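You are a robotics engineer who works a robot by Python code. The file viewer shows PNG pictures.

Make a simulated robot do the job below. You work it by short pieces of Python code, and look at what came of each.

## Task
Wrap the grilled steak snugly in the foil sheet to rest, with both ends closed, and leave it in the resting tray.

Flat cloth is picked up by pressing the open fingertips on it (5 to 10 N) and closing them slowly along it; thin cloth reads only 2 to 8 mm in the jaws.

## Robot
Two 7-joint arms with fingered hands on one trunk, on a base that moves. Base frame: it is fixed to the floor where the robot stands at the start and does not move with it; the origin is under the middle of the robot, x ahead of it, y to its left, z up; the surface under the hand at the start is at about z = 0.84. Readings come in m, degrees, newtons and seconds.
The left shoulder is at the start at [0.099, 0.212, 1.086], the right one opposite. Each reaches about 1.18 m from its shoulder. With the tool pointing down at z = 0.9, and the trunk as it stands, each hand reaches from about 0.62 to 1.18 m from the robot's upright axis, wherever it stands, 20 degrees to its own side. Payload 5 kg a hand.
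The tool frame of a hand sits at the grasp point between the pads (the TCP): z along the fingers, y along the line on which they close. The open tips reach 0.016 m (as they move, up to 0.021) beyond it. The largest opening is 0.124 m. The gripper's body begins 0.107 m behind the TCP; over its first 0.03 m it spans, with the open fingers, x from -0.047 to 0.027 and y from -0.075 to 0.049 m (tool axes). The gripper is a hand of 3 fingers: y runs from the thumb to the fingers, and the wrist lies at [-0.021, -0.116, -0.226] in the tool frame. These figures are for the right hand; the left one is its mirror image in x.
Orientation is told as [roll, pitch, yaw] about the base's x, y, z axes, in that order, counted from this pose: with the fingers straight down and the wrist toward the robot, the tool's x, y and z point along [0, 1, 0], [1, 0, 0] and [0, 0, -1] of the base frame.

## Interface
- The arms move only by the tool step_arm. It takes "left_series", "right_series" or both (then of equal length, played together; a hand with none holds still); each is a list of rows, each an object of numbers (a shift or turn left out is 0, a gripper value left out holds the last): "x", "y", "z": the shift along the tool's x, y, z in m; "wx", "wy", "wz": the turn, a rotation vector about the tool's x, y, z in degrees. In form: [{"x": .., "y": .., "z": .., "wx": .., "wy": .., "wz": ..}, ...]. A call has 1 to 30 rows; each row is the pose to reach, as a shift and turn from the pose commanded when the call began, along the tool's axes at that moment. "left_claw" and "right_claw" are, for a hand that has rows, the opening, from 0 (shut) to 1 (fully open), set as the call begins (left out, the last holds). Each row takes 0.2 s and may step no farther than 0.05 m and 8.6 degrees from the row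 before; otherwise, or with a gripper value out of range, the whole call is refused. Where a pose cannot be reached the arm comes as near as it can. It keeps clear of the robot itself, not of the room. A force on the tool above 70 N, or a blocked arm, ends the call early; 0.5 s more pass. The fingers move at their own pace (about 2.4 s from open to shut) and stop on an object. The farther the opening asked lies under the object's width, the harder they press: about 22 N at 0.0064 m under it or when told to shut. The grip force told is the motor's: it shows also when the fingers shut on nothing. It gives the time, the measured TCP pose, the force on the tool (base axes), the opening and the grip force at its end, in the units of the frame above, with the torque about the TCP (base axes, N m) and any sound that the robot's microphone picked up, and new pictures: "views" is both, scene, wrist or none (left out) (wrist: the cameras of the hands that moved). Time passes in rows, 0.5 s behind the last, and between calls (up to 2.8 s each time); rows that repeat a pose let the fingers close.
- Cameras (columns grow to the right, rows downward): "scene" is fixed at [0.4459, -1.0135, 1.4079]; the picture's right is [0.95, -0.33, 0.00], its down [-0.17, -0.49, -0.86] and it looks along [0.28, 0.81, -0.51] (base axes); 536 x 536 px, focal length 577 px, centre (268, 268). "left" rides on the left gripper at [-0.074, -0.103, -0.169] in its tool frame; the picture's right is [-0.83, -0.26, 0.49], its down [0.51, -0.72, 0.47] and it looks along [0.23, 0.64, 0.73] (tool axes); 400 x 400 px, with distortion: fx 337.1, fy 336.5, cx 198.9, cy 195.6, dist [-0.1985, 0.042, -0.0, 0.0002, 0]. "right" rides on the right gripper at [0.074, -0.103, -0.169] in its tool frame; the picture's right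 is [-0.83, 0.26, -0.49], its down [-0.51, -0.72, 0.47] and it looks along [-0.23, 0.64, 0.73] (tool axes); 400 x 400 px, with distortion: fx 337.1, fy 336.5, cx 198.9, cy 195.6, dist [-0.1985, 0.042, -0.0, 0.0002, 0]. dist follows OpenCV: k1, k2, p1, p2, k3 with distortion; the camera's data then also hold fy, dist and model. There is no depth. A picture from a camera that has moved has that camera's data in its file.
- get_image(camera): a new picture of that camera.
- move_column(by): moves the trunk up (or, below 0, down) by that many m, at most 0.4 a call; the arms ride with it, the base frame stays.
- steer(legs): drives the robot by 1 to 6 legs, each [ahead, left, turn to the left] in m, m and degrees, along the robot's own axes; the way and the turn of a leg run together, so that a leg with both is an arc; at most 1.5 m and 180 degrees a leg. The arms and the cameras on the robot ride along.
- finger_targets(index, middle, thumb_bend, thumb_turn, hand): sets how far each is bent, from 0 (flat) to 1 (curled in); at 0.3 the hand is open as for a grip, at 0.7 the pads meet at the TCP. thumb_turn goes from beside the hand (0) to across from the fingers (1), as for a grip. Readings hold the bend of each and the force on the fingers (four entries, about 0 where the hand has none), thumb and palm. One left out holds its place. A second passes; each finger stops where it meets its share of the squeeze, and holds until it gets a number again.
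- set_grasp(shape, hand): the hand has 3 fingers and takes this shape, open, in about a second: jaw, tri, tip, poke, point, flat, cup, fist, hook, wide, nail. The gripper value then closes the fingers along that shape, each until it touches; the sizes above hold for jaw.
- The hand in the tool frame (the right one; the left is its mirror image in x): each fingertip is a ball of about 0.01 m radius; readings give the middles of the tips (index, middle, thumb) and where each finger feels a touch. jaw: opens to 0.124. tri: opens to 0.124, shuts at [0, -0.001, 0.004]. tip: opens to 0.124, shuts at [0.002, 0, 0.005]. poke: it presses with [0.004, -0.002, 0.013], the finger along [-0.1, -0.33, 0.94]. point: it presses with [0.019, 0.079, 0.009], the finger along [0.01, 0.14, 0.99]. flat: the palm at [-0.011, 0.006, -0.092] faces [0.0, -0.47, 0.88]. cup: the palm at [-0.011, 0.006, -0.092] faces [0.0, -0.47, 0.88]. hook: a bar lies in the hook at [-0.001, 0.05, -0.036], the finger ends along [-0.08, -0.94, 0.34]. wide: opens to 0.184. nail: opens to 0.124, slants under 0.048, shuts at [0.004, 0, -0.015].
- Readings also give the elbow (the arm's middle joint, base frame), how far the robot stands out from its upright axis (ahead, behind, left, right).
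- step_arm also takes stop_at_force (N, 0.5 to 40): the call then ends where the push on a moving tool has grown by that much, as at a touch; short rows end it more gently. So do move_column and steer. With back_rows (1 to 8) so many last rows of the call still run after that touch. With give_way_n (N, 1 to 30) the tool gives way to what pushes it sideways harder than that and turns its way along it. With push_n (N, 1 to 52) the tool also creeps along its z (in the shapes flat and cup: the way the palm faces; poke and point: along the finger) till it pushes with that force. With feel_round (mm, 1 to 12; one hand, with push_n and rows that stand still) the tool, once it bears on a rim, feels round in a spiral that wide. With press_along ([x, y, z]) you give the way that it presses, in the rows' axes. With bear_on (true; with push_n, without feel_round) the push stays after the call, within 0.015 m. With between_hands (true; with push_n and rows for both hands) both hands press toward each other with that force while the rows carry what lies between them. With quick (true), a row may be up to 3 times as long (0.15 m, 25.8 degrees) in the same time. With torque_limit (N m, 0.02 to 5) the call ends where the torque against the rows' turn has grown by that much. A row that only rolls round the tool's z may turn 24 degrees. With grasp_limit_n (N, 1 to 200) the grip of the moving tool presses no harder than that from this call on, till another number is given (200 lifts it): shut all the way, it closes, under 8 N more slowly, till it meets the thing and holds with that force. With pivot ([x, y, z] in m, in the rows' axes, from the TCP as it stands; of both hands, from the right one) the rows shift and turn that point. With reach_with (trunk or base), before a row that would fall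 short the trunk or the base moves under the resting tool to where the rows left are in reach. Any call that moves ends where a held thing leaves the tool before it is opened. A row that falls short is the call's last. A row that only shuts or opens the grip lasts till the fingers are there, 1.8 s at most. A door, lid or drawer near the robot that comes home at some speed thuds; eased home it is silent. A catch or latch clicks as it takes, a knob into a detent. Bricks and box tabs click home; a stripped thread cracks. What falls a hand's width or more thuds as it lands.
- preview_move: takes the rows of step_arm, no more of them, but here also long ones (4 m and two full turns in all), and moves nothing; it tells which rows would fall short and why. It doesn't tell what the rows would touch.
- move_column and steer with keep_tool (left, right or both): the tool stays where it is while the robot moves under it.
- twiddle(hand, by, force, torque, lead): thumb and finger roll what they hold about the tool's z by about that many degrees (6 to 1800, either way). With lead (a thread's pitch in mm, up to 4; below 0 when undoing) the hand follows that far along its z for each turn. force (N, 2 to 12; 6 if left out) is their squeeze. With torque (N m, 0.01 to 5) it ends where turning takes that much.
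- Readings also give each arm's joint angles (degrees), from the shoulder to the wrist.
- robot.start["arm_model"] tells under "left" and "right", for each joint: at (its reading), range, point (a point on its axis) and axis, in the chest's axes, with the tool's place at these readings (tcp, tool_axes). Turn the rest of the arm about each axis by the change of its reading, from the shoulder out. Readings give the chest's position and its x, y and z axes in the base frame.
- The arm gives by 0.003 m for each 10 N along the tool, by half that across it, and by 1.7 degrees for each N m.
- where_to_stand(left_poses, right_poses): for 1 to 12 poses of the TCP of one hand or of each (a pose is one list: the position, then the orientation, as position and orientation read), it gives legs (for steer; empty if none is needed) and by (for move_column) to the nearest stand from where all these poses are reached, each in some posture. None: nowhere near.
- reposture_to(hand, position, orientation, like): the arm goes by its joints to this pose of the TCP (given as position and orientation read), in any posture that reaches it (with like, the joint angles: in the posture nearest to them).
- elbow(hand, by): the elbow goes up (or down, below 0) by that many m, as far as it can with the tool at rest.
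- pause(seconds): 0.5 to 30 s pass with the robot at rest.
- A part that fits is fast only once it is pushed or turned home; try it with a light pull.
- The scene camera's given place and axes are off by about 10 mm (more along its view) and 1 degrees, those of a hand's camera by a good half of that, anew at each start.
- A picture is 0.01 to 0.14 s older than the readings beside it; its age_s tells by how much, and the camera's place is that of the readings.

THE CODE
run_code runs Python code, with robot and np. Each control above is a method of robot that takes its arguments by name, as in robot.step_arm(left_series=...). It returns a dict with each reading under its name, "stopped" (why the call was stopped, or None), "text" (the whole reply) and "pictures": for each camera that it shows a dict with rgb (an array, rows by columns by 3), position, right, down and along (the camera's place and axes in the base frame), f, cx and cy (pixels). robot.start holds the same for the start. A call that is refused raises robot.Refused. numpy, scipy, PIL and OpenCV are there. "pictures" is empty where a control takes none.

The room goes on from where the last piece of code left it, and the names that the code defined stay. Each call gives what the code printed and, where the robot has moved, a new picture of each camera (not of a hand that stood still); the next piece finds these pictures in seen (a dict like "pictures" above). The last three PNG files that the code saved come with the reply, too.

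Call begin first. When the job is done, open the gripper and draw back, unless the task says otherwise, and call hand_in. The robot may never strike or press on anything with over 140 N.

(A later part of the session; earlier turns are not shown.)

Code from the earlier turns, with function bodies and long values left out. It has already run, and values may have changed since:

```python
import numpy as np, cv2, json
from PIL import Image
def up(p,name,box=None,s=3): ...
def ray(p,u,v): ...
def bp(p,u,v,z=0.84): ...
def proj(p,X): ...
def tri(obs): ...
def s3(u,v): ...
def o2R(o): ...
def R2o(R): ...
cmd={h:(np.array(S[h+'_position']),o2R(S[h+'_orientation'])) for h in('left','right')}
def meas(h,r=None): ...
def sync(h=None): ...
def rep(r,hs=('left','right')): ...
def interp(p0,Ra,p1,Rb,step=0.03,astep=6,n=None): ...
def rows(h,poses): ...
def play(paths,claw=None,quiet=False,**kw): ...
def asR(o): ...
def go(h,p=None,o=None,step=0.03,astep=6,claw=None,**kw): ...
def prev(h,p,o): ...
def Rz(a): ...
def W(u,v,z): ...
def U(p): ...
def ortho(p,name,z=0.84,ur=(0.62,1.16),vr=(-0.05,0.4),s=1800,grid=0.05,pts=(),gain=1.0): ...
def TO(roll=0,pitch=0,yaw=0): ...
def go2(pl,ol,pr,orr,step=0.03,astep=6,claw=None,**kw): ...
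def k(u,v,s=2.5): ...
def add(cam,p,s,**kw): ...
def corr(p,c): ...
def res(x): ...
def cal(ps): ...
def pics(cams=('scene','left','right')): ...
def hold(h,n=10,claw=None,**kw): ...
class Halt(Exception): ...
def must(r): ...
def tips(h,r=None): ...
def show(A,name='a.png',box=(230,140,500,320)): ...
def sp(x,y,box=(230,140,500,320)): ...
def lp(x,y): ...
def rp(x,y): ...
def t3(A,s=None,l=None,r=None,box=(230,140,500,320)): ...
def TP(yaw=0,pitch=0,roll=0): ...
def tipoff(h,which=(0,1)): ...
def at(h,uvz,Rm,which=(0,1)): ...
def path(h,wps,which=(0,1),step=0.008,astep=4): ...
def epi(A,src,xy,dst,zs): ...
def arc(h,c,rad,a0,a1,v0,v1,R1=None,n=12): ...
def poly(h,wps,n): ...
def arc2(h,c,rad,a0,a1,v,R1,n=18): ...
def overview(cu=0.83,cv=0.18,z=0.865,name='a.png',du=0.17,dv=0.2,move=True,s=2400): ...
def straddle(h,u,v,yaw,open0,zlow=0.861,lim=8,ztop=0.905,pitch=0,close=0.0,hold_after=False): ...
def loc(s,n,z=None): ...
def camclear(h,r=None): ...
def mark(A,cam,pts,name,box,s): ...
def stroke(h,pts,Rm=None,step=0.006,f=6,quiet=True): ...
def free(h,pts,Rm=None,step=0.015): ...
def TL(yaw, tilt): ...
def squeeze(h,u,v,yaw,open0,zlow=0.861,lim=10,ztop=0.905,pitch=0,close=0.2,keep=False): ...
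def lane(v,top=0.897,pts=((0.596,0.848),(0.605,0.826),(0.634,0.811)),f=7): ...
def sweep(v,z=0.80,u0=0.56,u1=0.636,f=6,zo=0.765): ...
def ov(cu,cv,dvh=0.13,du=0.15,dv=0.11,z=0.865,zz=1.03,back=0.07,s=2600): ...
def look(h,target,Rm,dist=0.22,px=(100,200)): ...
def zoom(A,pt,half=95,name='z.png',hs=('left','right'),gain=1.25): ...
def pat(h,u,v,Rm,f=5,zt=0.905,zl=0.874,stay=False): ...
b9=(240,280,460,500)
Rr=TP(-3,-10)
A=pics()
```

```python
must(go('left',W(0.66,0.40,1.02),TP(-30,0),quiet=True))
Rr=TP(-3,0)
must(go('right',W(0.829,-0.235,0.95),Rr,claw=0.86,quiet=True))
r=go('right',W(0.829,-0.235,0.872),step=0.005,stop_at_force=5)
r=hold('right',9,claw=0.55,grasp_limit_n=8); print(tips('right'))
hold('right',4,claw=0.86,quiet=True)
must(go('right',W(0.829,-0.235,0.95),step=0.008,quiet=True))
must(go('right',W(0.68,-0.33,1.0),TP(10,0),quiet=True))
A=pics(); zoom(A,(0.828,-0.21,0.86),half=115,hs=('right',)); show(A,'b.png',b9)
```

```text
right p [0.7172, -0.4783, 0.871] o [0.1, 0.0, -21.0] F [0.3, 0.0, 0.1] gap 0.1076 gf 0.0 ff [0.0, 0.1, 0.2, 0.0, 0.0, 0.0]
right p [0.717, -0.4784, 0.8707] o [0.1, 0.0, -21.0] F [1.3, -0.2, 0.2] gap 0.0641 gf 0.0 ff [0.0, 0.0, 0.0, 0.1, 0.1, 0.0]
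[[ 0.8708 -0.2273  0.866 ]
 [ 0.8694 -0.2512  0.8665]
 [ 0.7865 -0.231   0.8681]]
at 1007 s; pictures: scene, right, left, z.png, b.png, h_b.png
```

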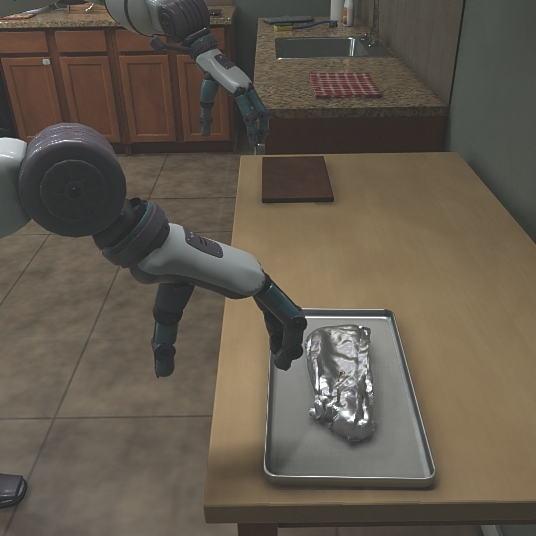

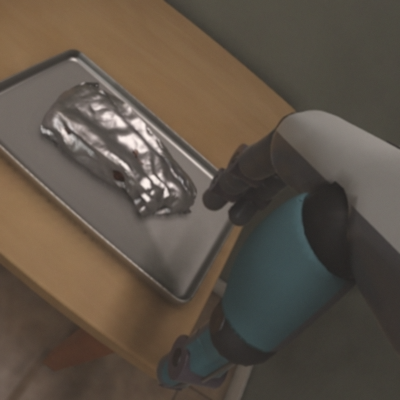

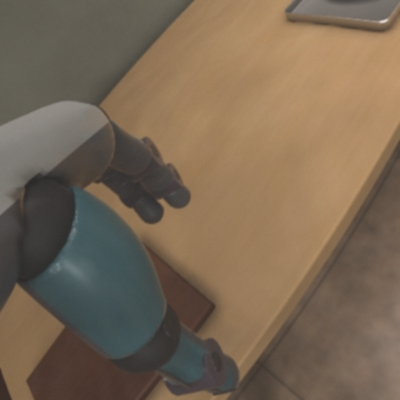

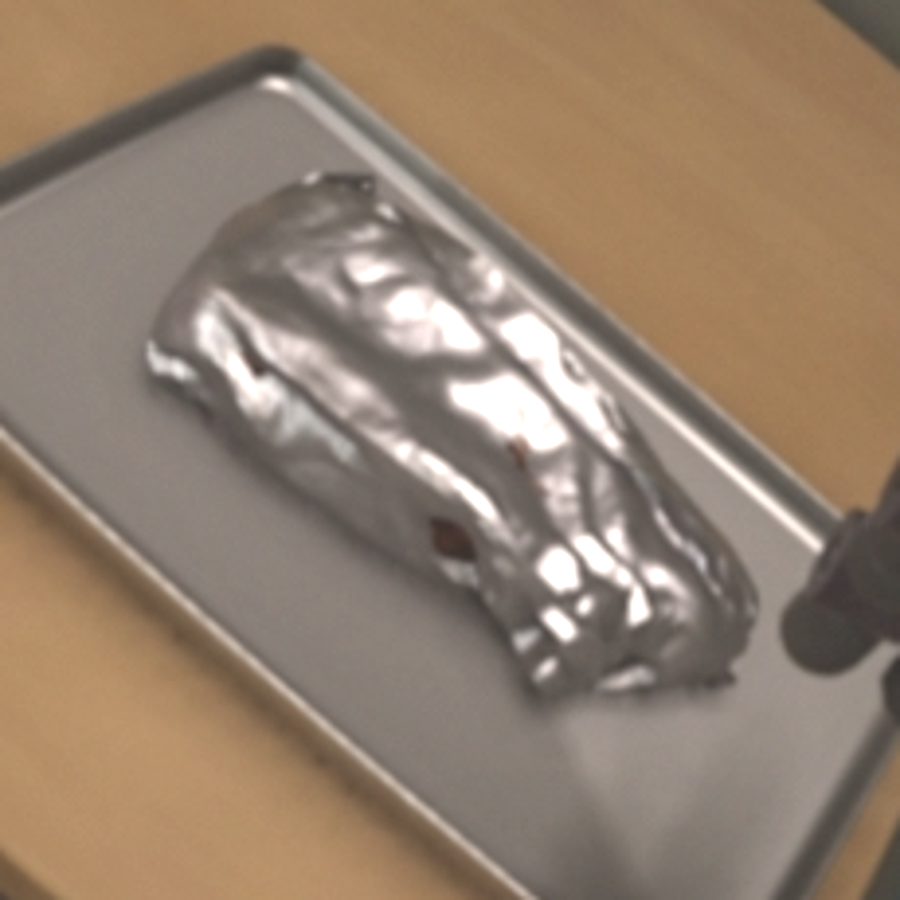

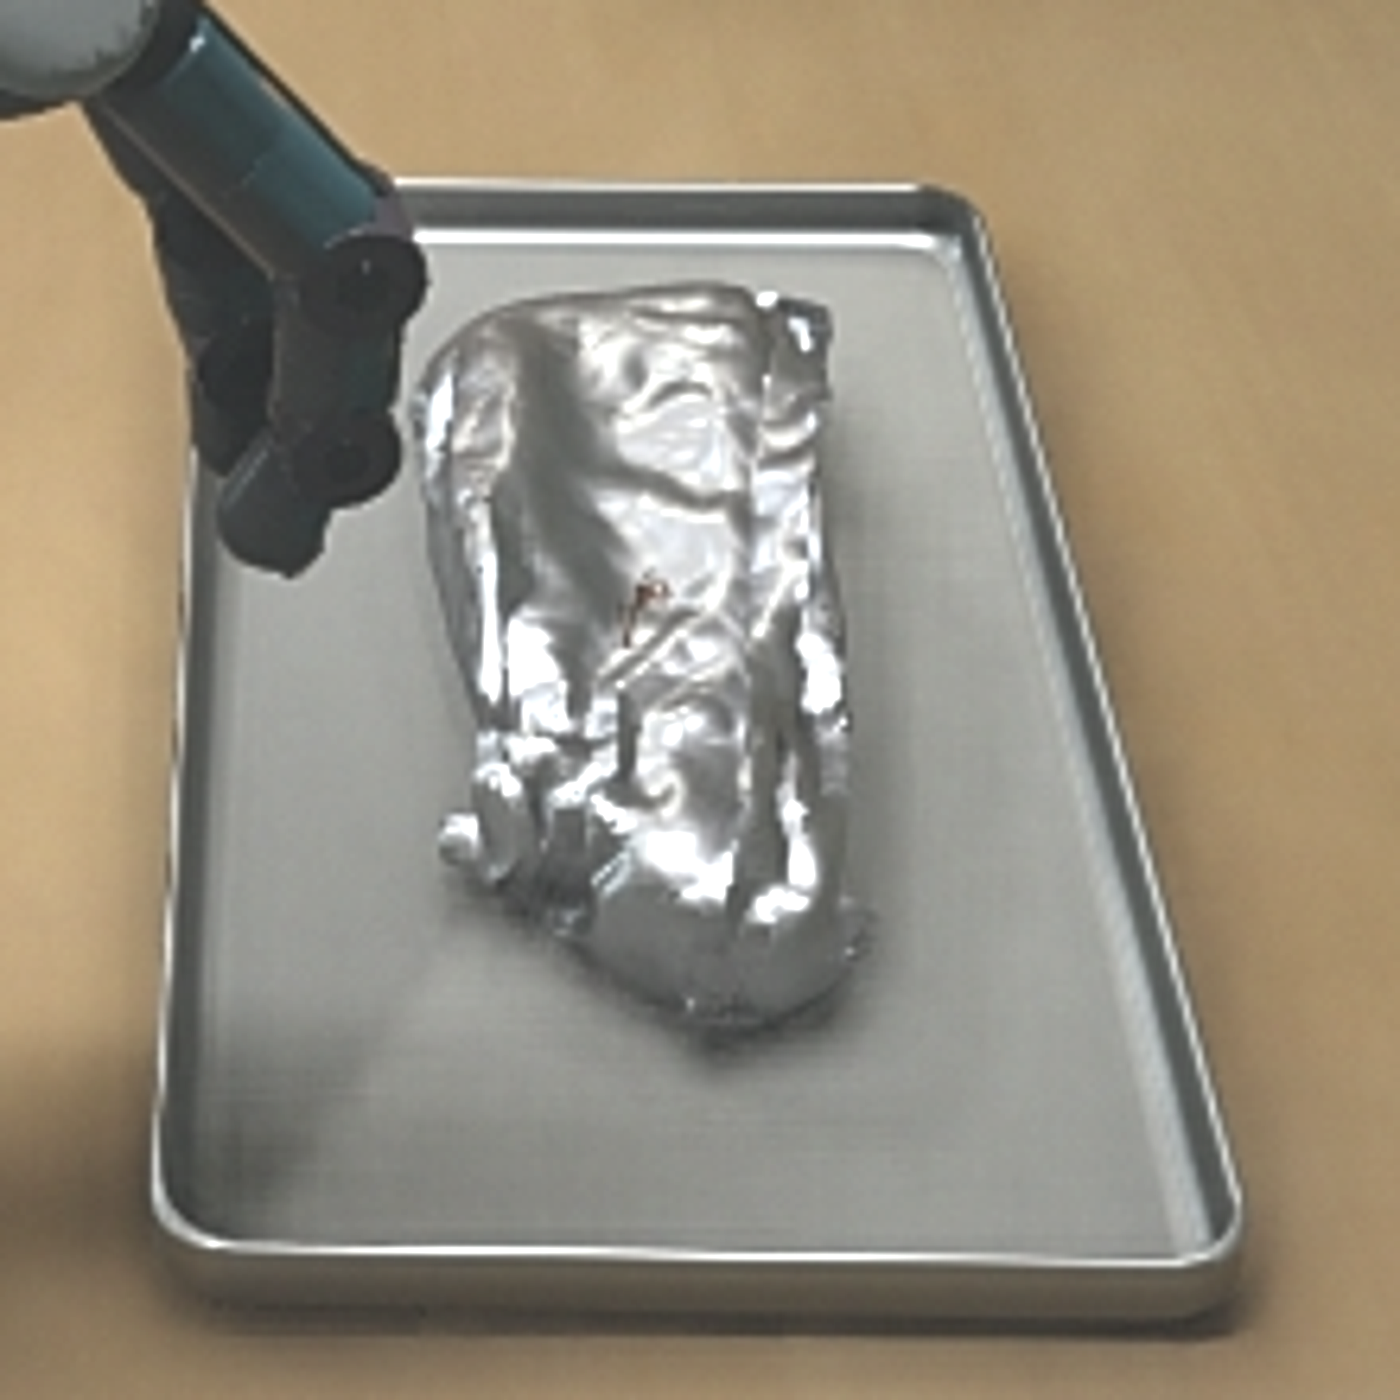

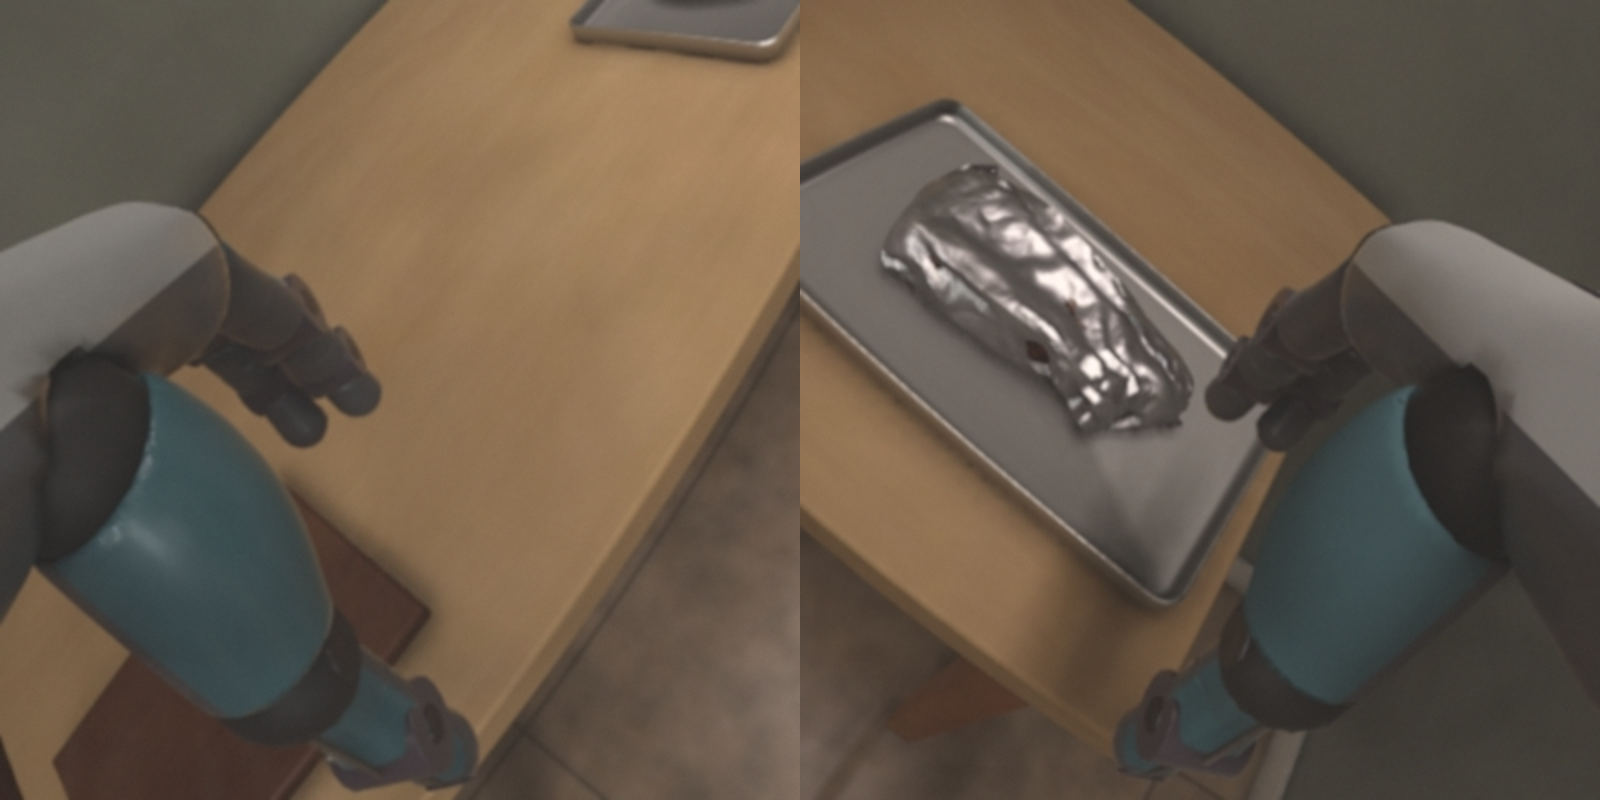

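```python
Rr=TP(-3,-10)
must(go('right',W(0.795,-0.228,0.96),Rr,claw=0.0,quiet=True,grasp_limit_n=10)); hold('right',8,quiet=True)
pat('right',0.797,-0.228,Rr,f=2.5,zt=0.92,zl=0.889)
must(go('right',W(0.68,-0.33,1.0),TP(10,0),claw=0.85,quiet=True))
A=pics(); zoom(A,(0.828,-0.21,0.86),half=115,hs=('right',)); show(A,'b.png',b9)
```

```text
right p [0.6879, -0.4637, 0.8903] o [0.0, -10.0, -21.1] F [0.5, -0.3, 0.7] gap 0.0 gf 10.2 ff [0.0, 0.0, 0.0, 0.1, 0.0, 0.0]
STOPPED stopped in row 11 (right hand): the force on the tool changed by as much as was asked; the commanded pose now lies on the row's line, as far along as the tool got
tip z [0.8857 0.8861 0.886 ]
at 1017 s; pictures: scene, z.png, b.png, h_b.png
```

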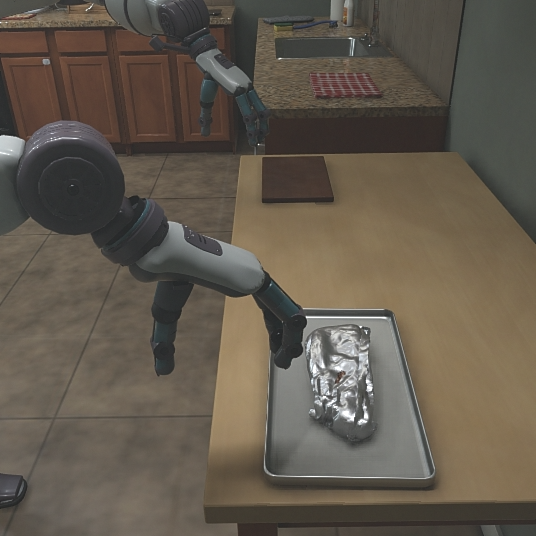

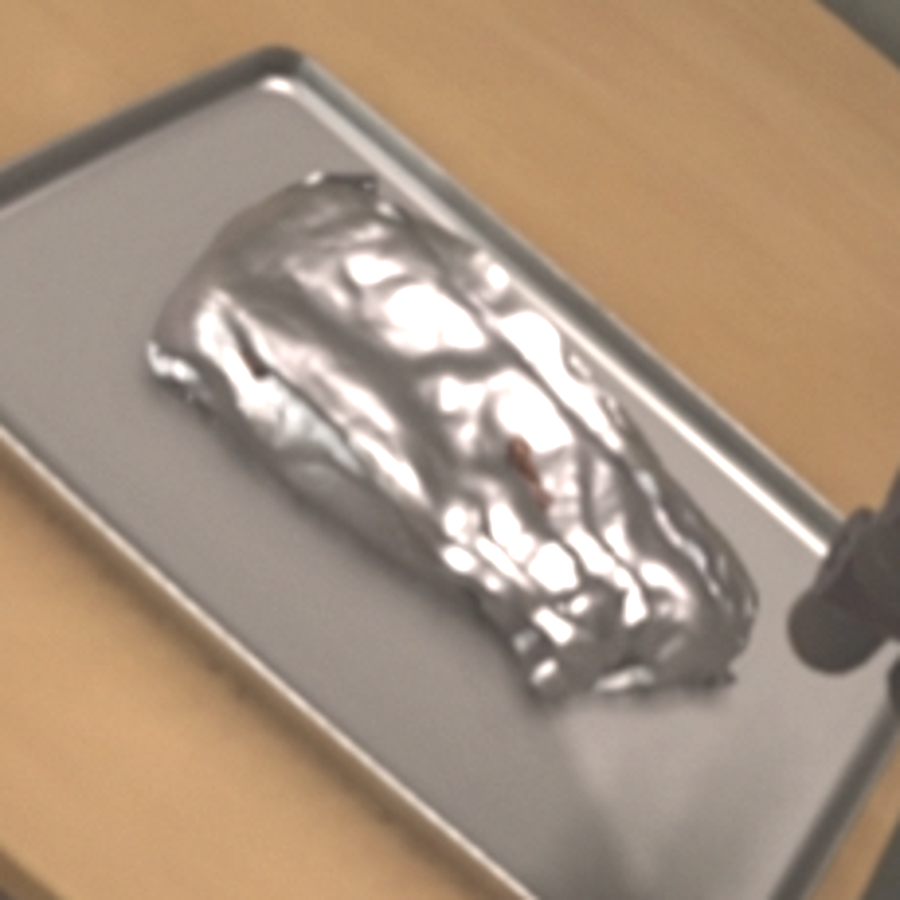

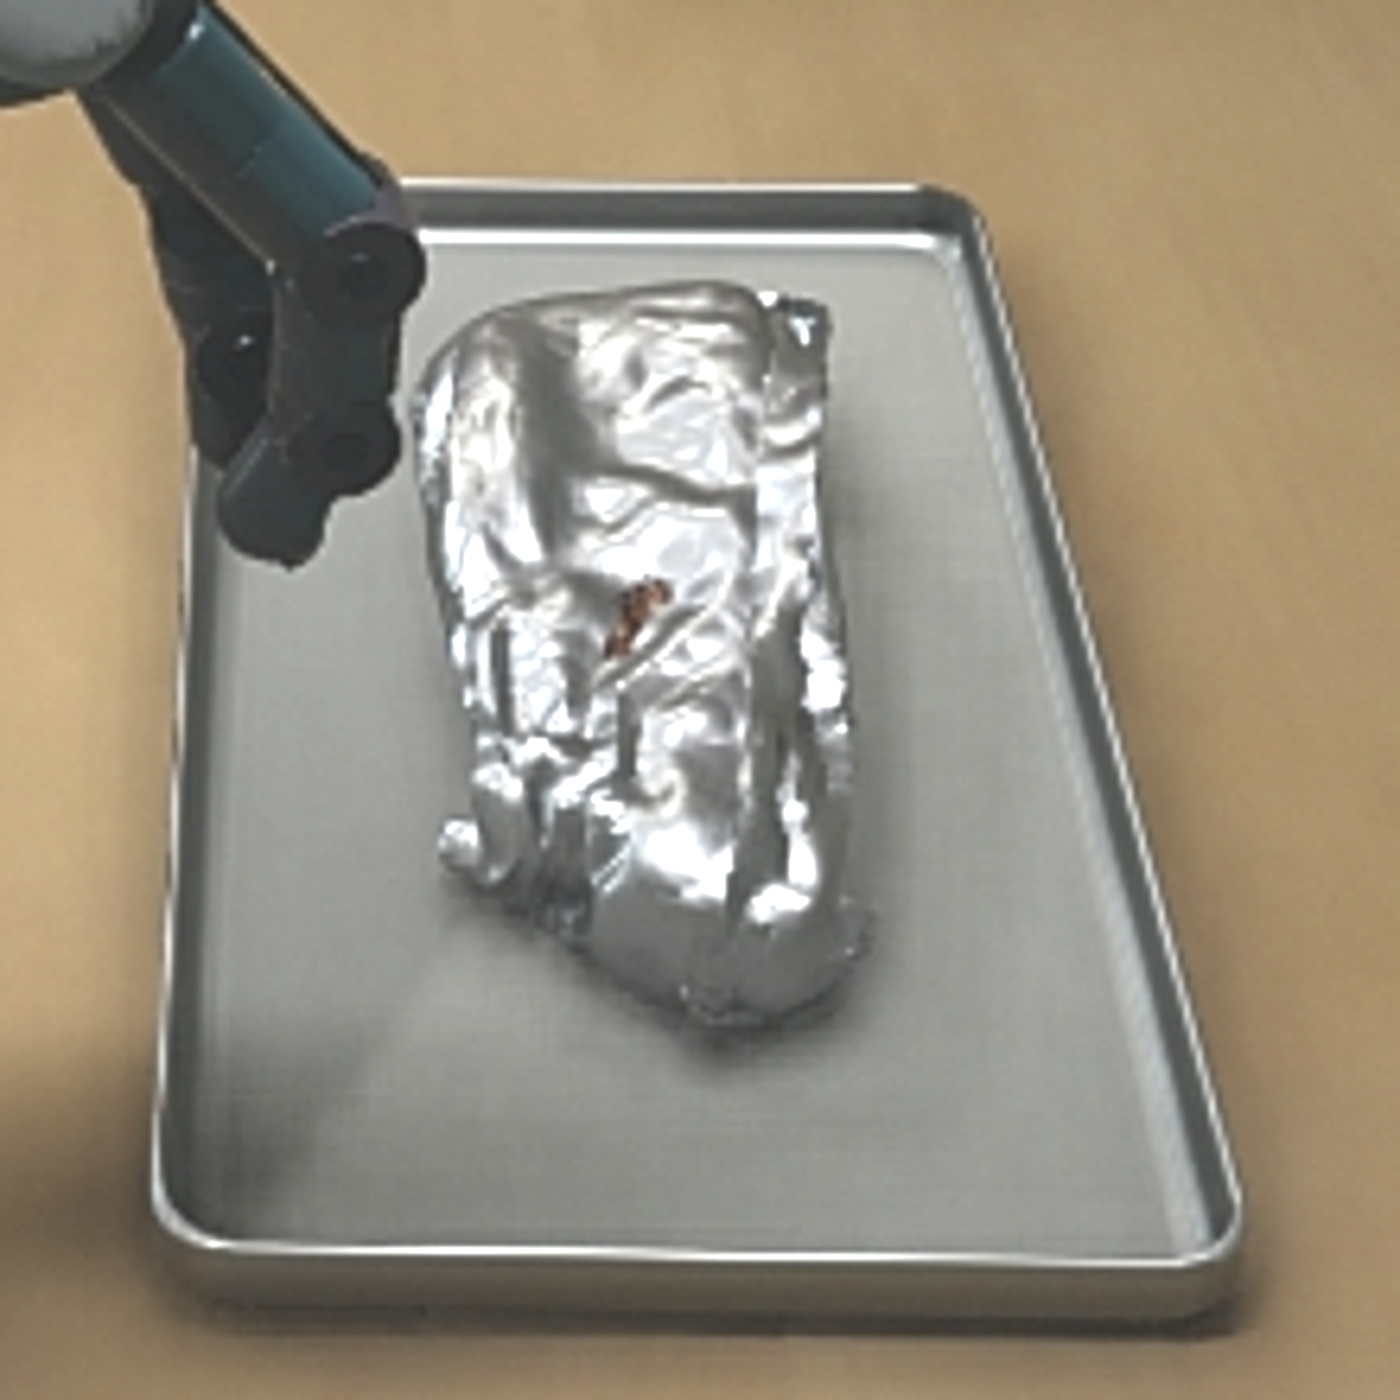

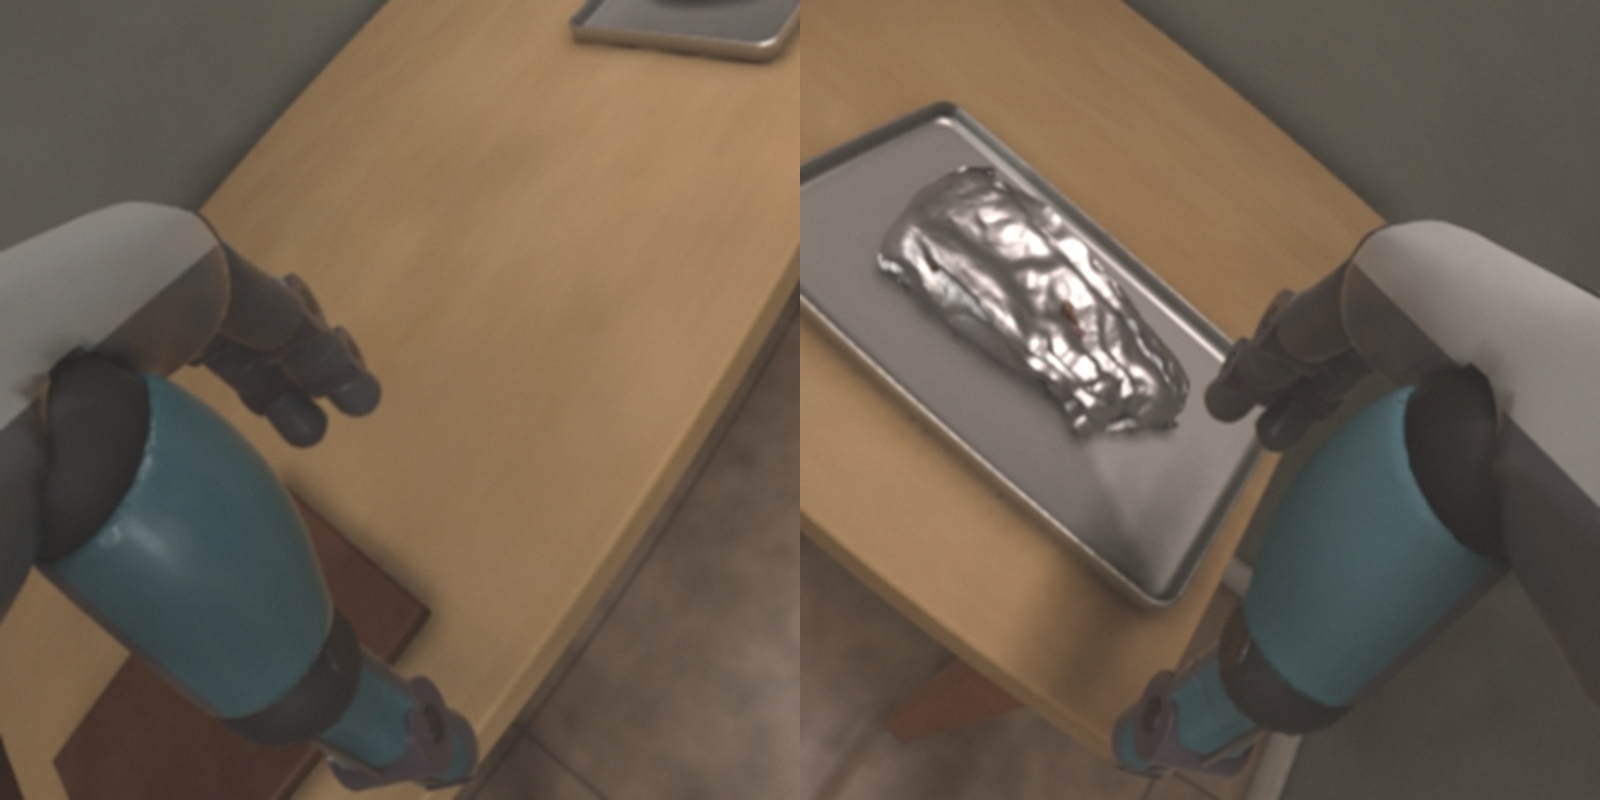

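```python
Rr=TP(-3,0)
must(go('right',W(0.828,-0.222,0.95),Rr,claw=0.84,quiet=True))
r=go('right',W(0.828,-0.222,0.8845),step=0.005,stop_at_force=4)
r=hold('right',9,claw=0.50,grasp_limit_n=6); print(tips('right'))
hold('right',4,claw=0.84,quiet=True)
must(go('right',W(0.828,-0.222,0.95),step=0.008,quiet=True))
must(go('right',W(0.68,-0.33,1.0),TP(10,0),quiet=True))
A=pics(); zoom(A,(0.828,-0.21,0.86),half=115,hs=('right',)); show(A,'b.png',b9)
```

```text
right p [0.7181, -0.4673, 0.8846] o [0.1, -0.2, -21.0] F [0.5, -0.4, -0.6] gap 0.1053 gf 0.1 ff [0.0, 0.0, 0.1, 0.0, 0.1, 0.1]
right p [0.718, -0.4673, 0.885] o [0.1, -0.2, -21.0] F [0.3, 0.2, 0.3] gap 0.0583 gf 0.1 ff [0.1, 0.1, 0.1, 0.1, 0.0, 0.0]
[[ 0.866  -0.2167  0.8801]
 [ 0.8635 -0.2404  0.8801]
 [ 0.7864 -0.2208  0.8811]]
at 1031 s; pictures: scene, z.png, b.png, h_b.png
```

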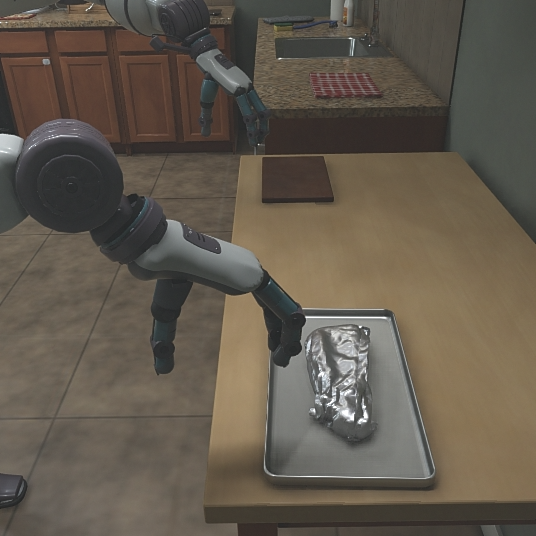

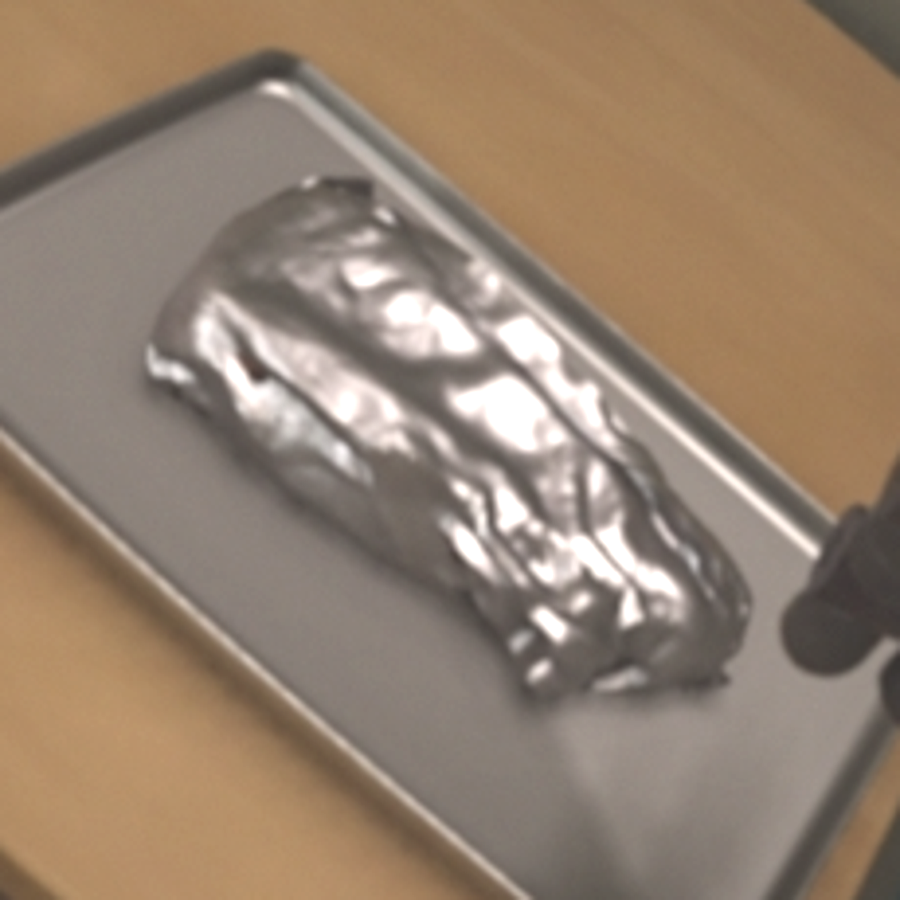

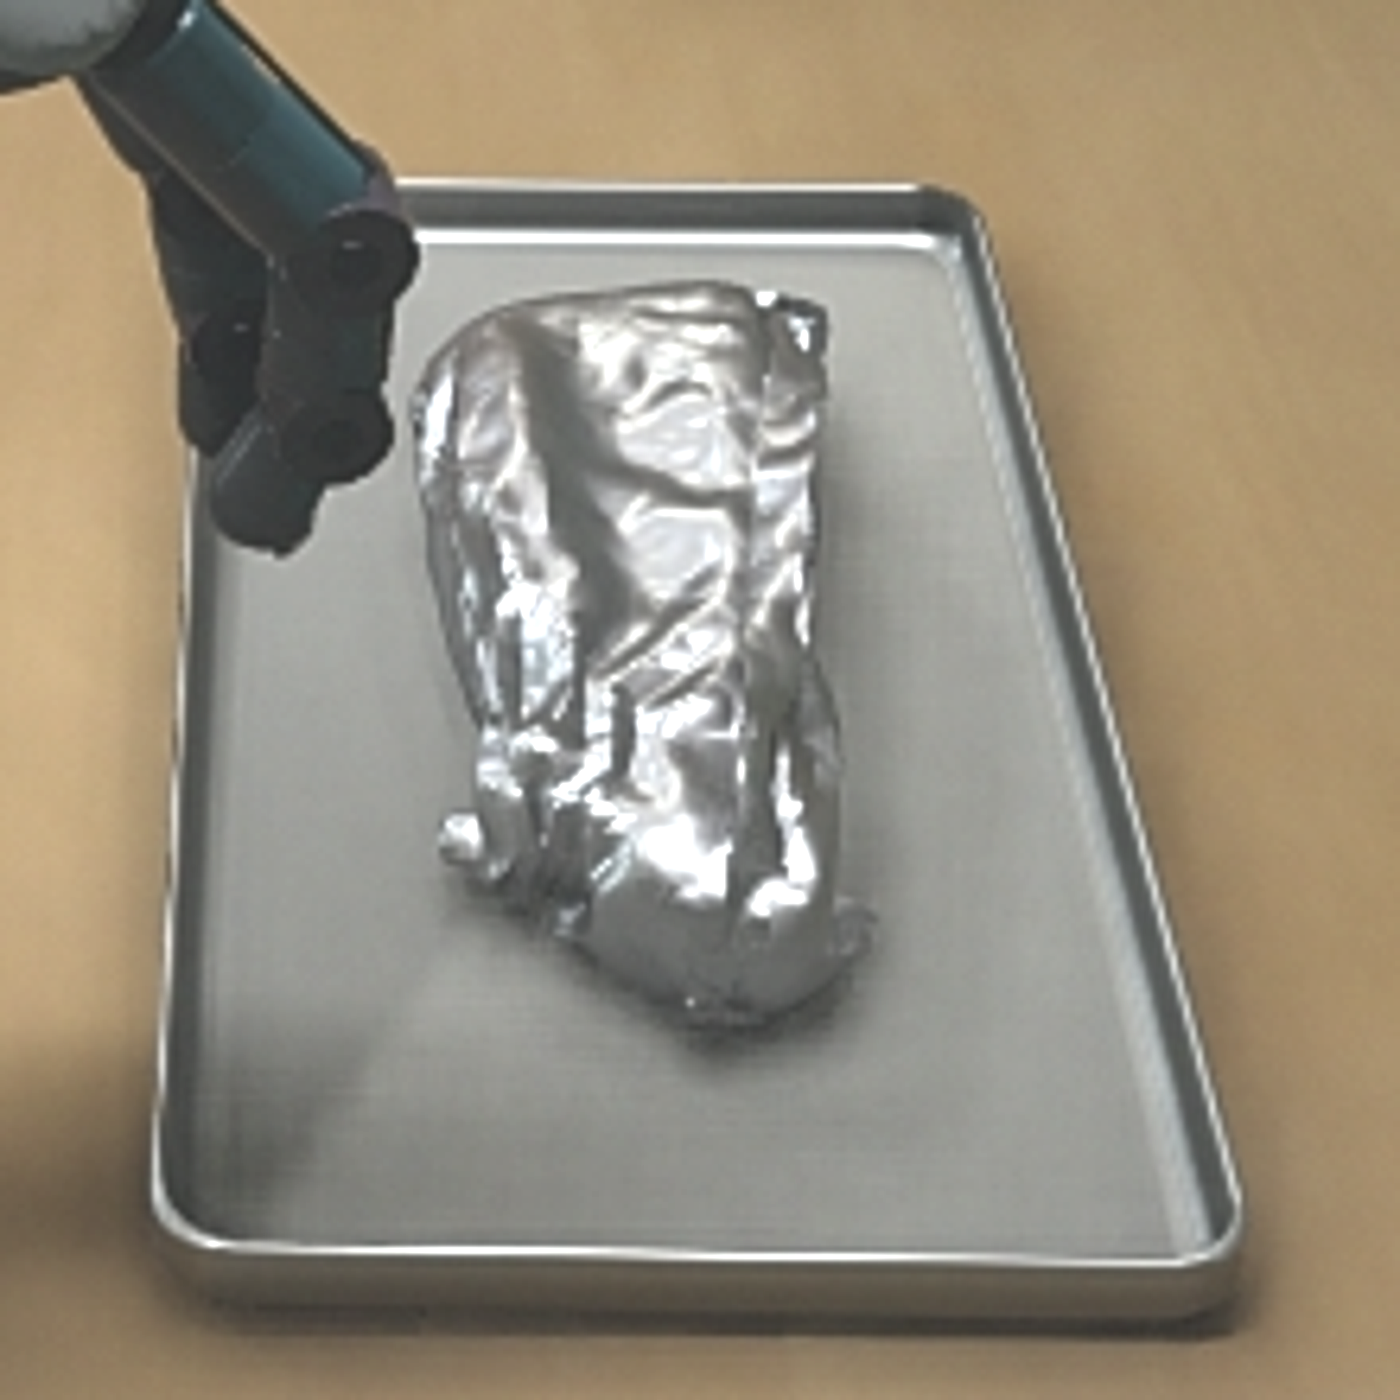

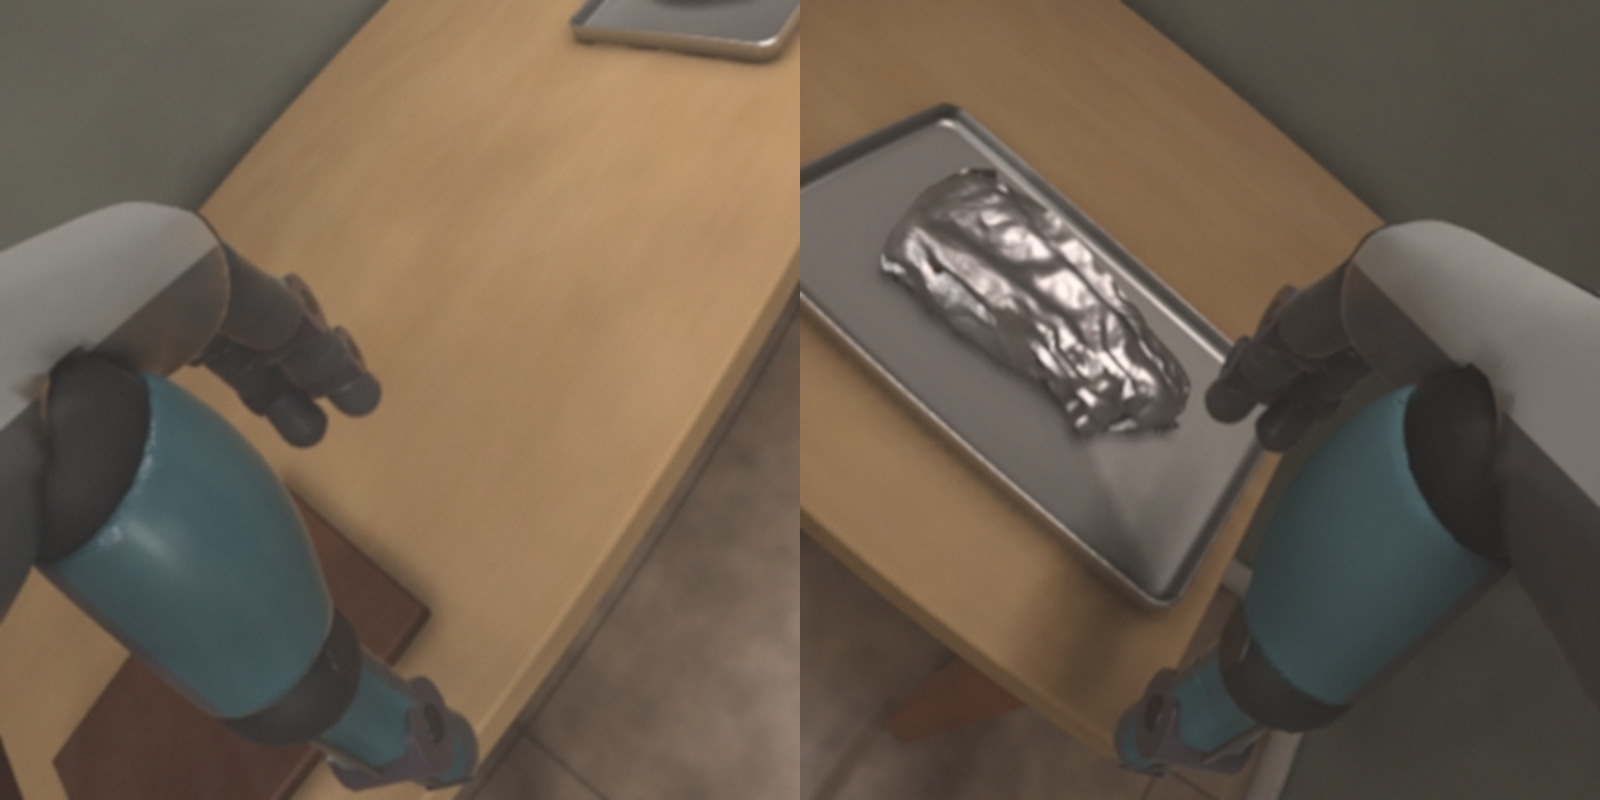

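```python
must(go('right',W(0.55,-0.25,1.05),TP(0,0),claw=1.0,quiet=True))
must(go('left',W(0.85,0.03,0.94),TP(-85,-15),quiet=True))
A=pics(); zoom(A,(0.828,-0.19,0.86),half=90,hs=('left',))
must(go('left',W(0.70,0.25,1.03),TP(-30,0),claw=1.0,quiet=True))
must(go('left',W(0.55,0.40,1.05),TP(0,0),quiet=True))
r=robot.pause(seconds=6); rep(r)
A=pics(); show(A,'b.png',b9)
s0=robot.start['pictures']['scene']['rgb']
Image.fromarray(np.hstack([s0,A['scene']['rgb']]).astype(np.uint8)).resize((1608,804),Image.BICUBIC).save('cmp.png')
zoom_=None
```

```text
left p [0.648, 0.2095, 1.0452] o [-0.7, 0.1, -18.2] F [0.2, 0.7, -0.9] gap 0.1169 gf 0.1 ff [0.0, 0.0, 0.1, 0.0, 0.1, 0.1]
right p [0.4452, -0.4085, 1.0512] o [0.1, -0.2, -17.9] F [0.4, -0.3, 0.3] gap 0.118 gf 0.1 ff [0.0, 0.1, 0.0, 0.0, 0.0, 0.1]
at 1048 s; pictures: scene, right, left, b.png, h_b.png, cmp.png
```

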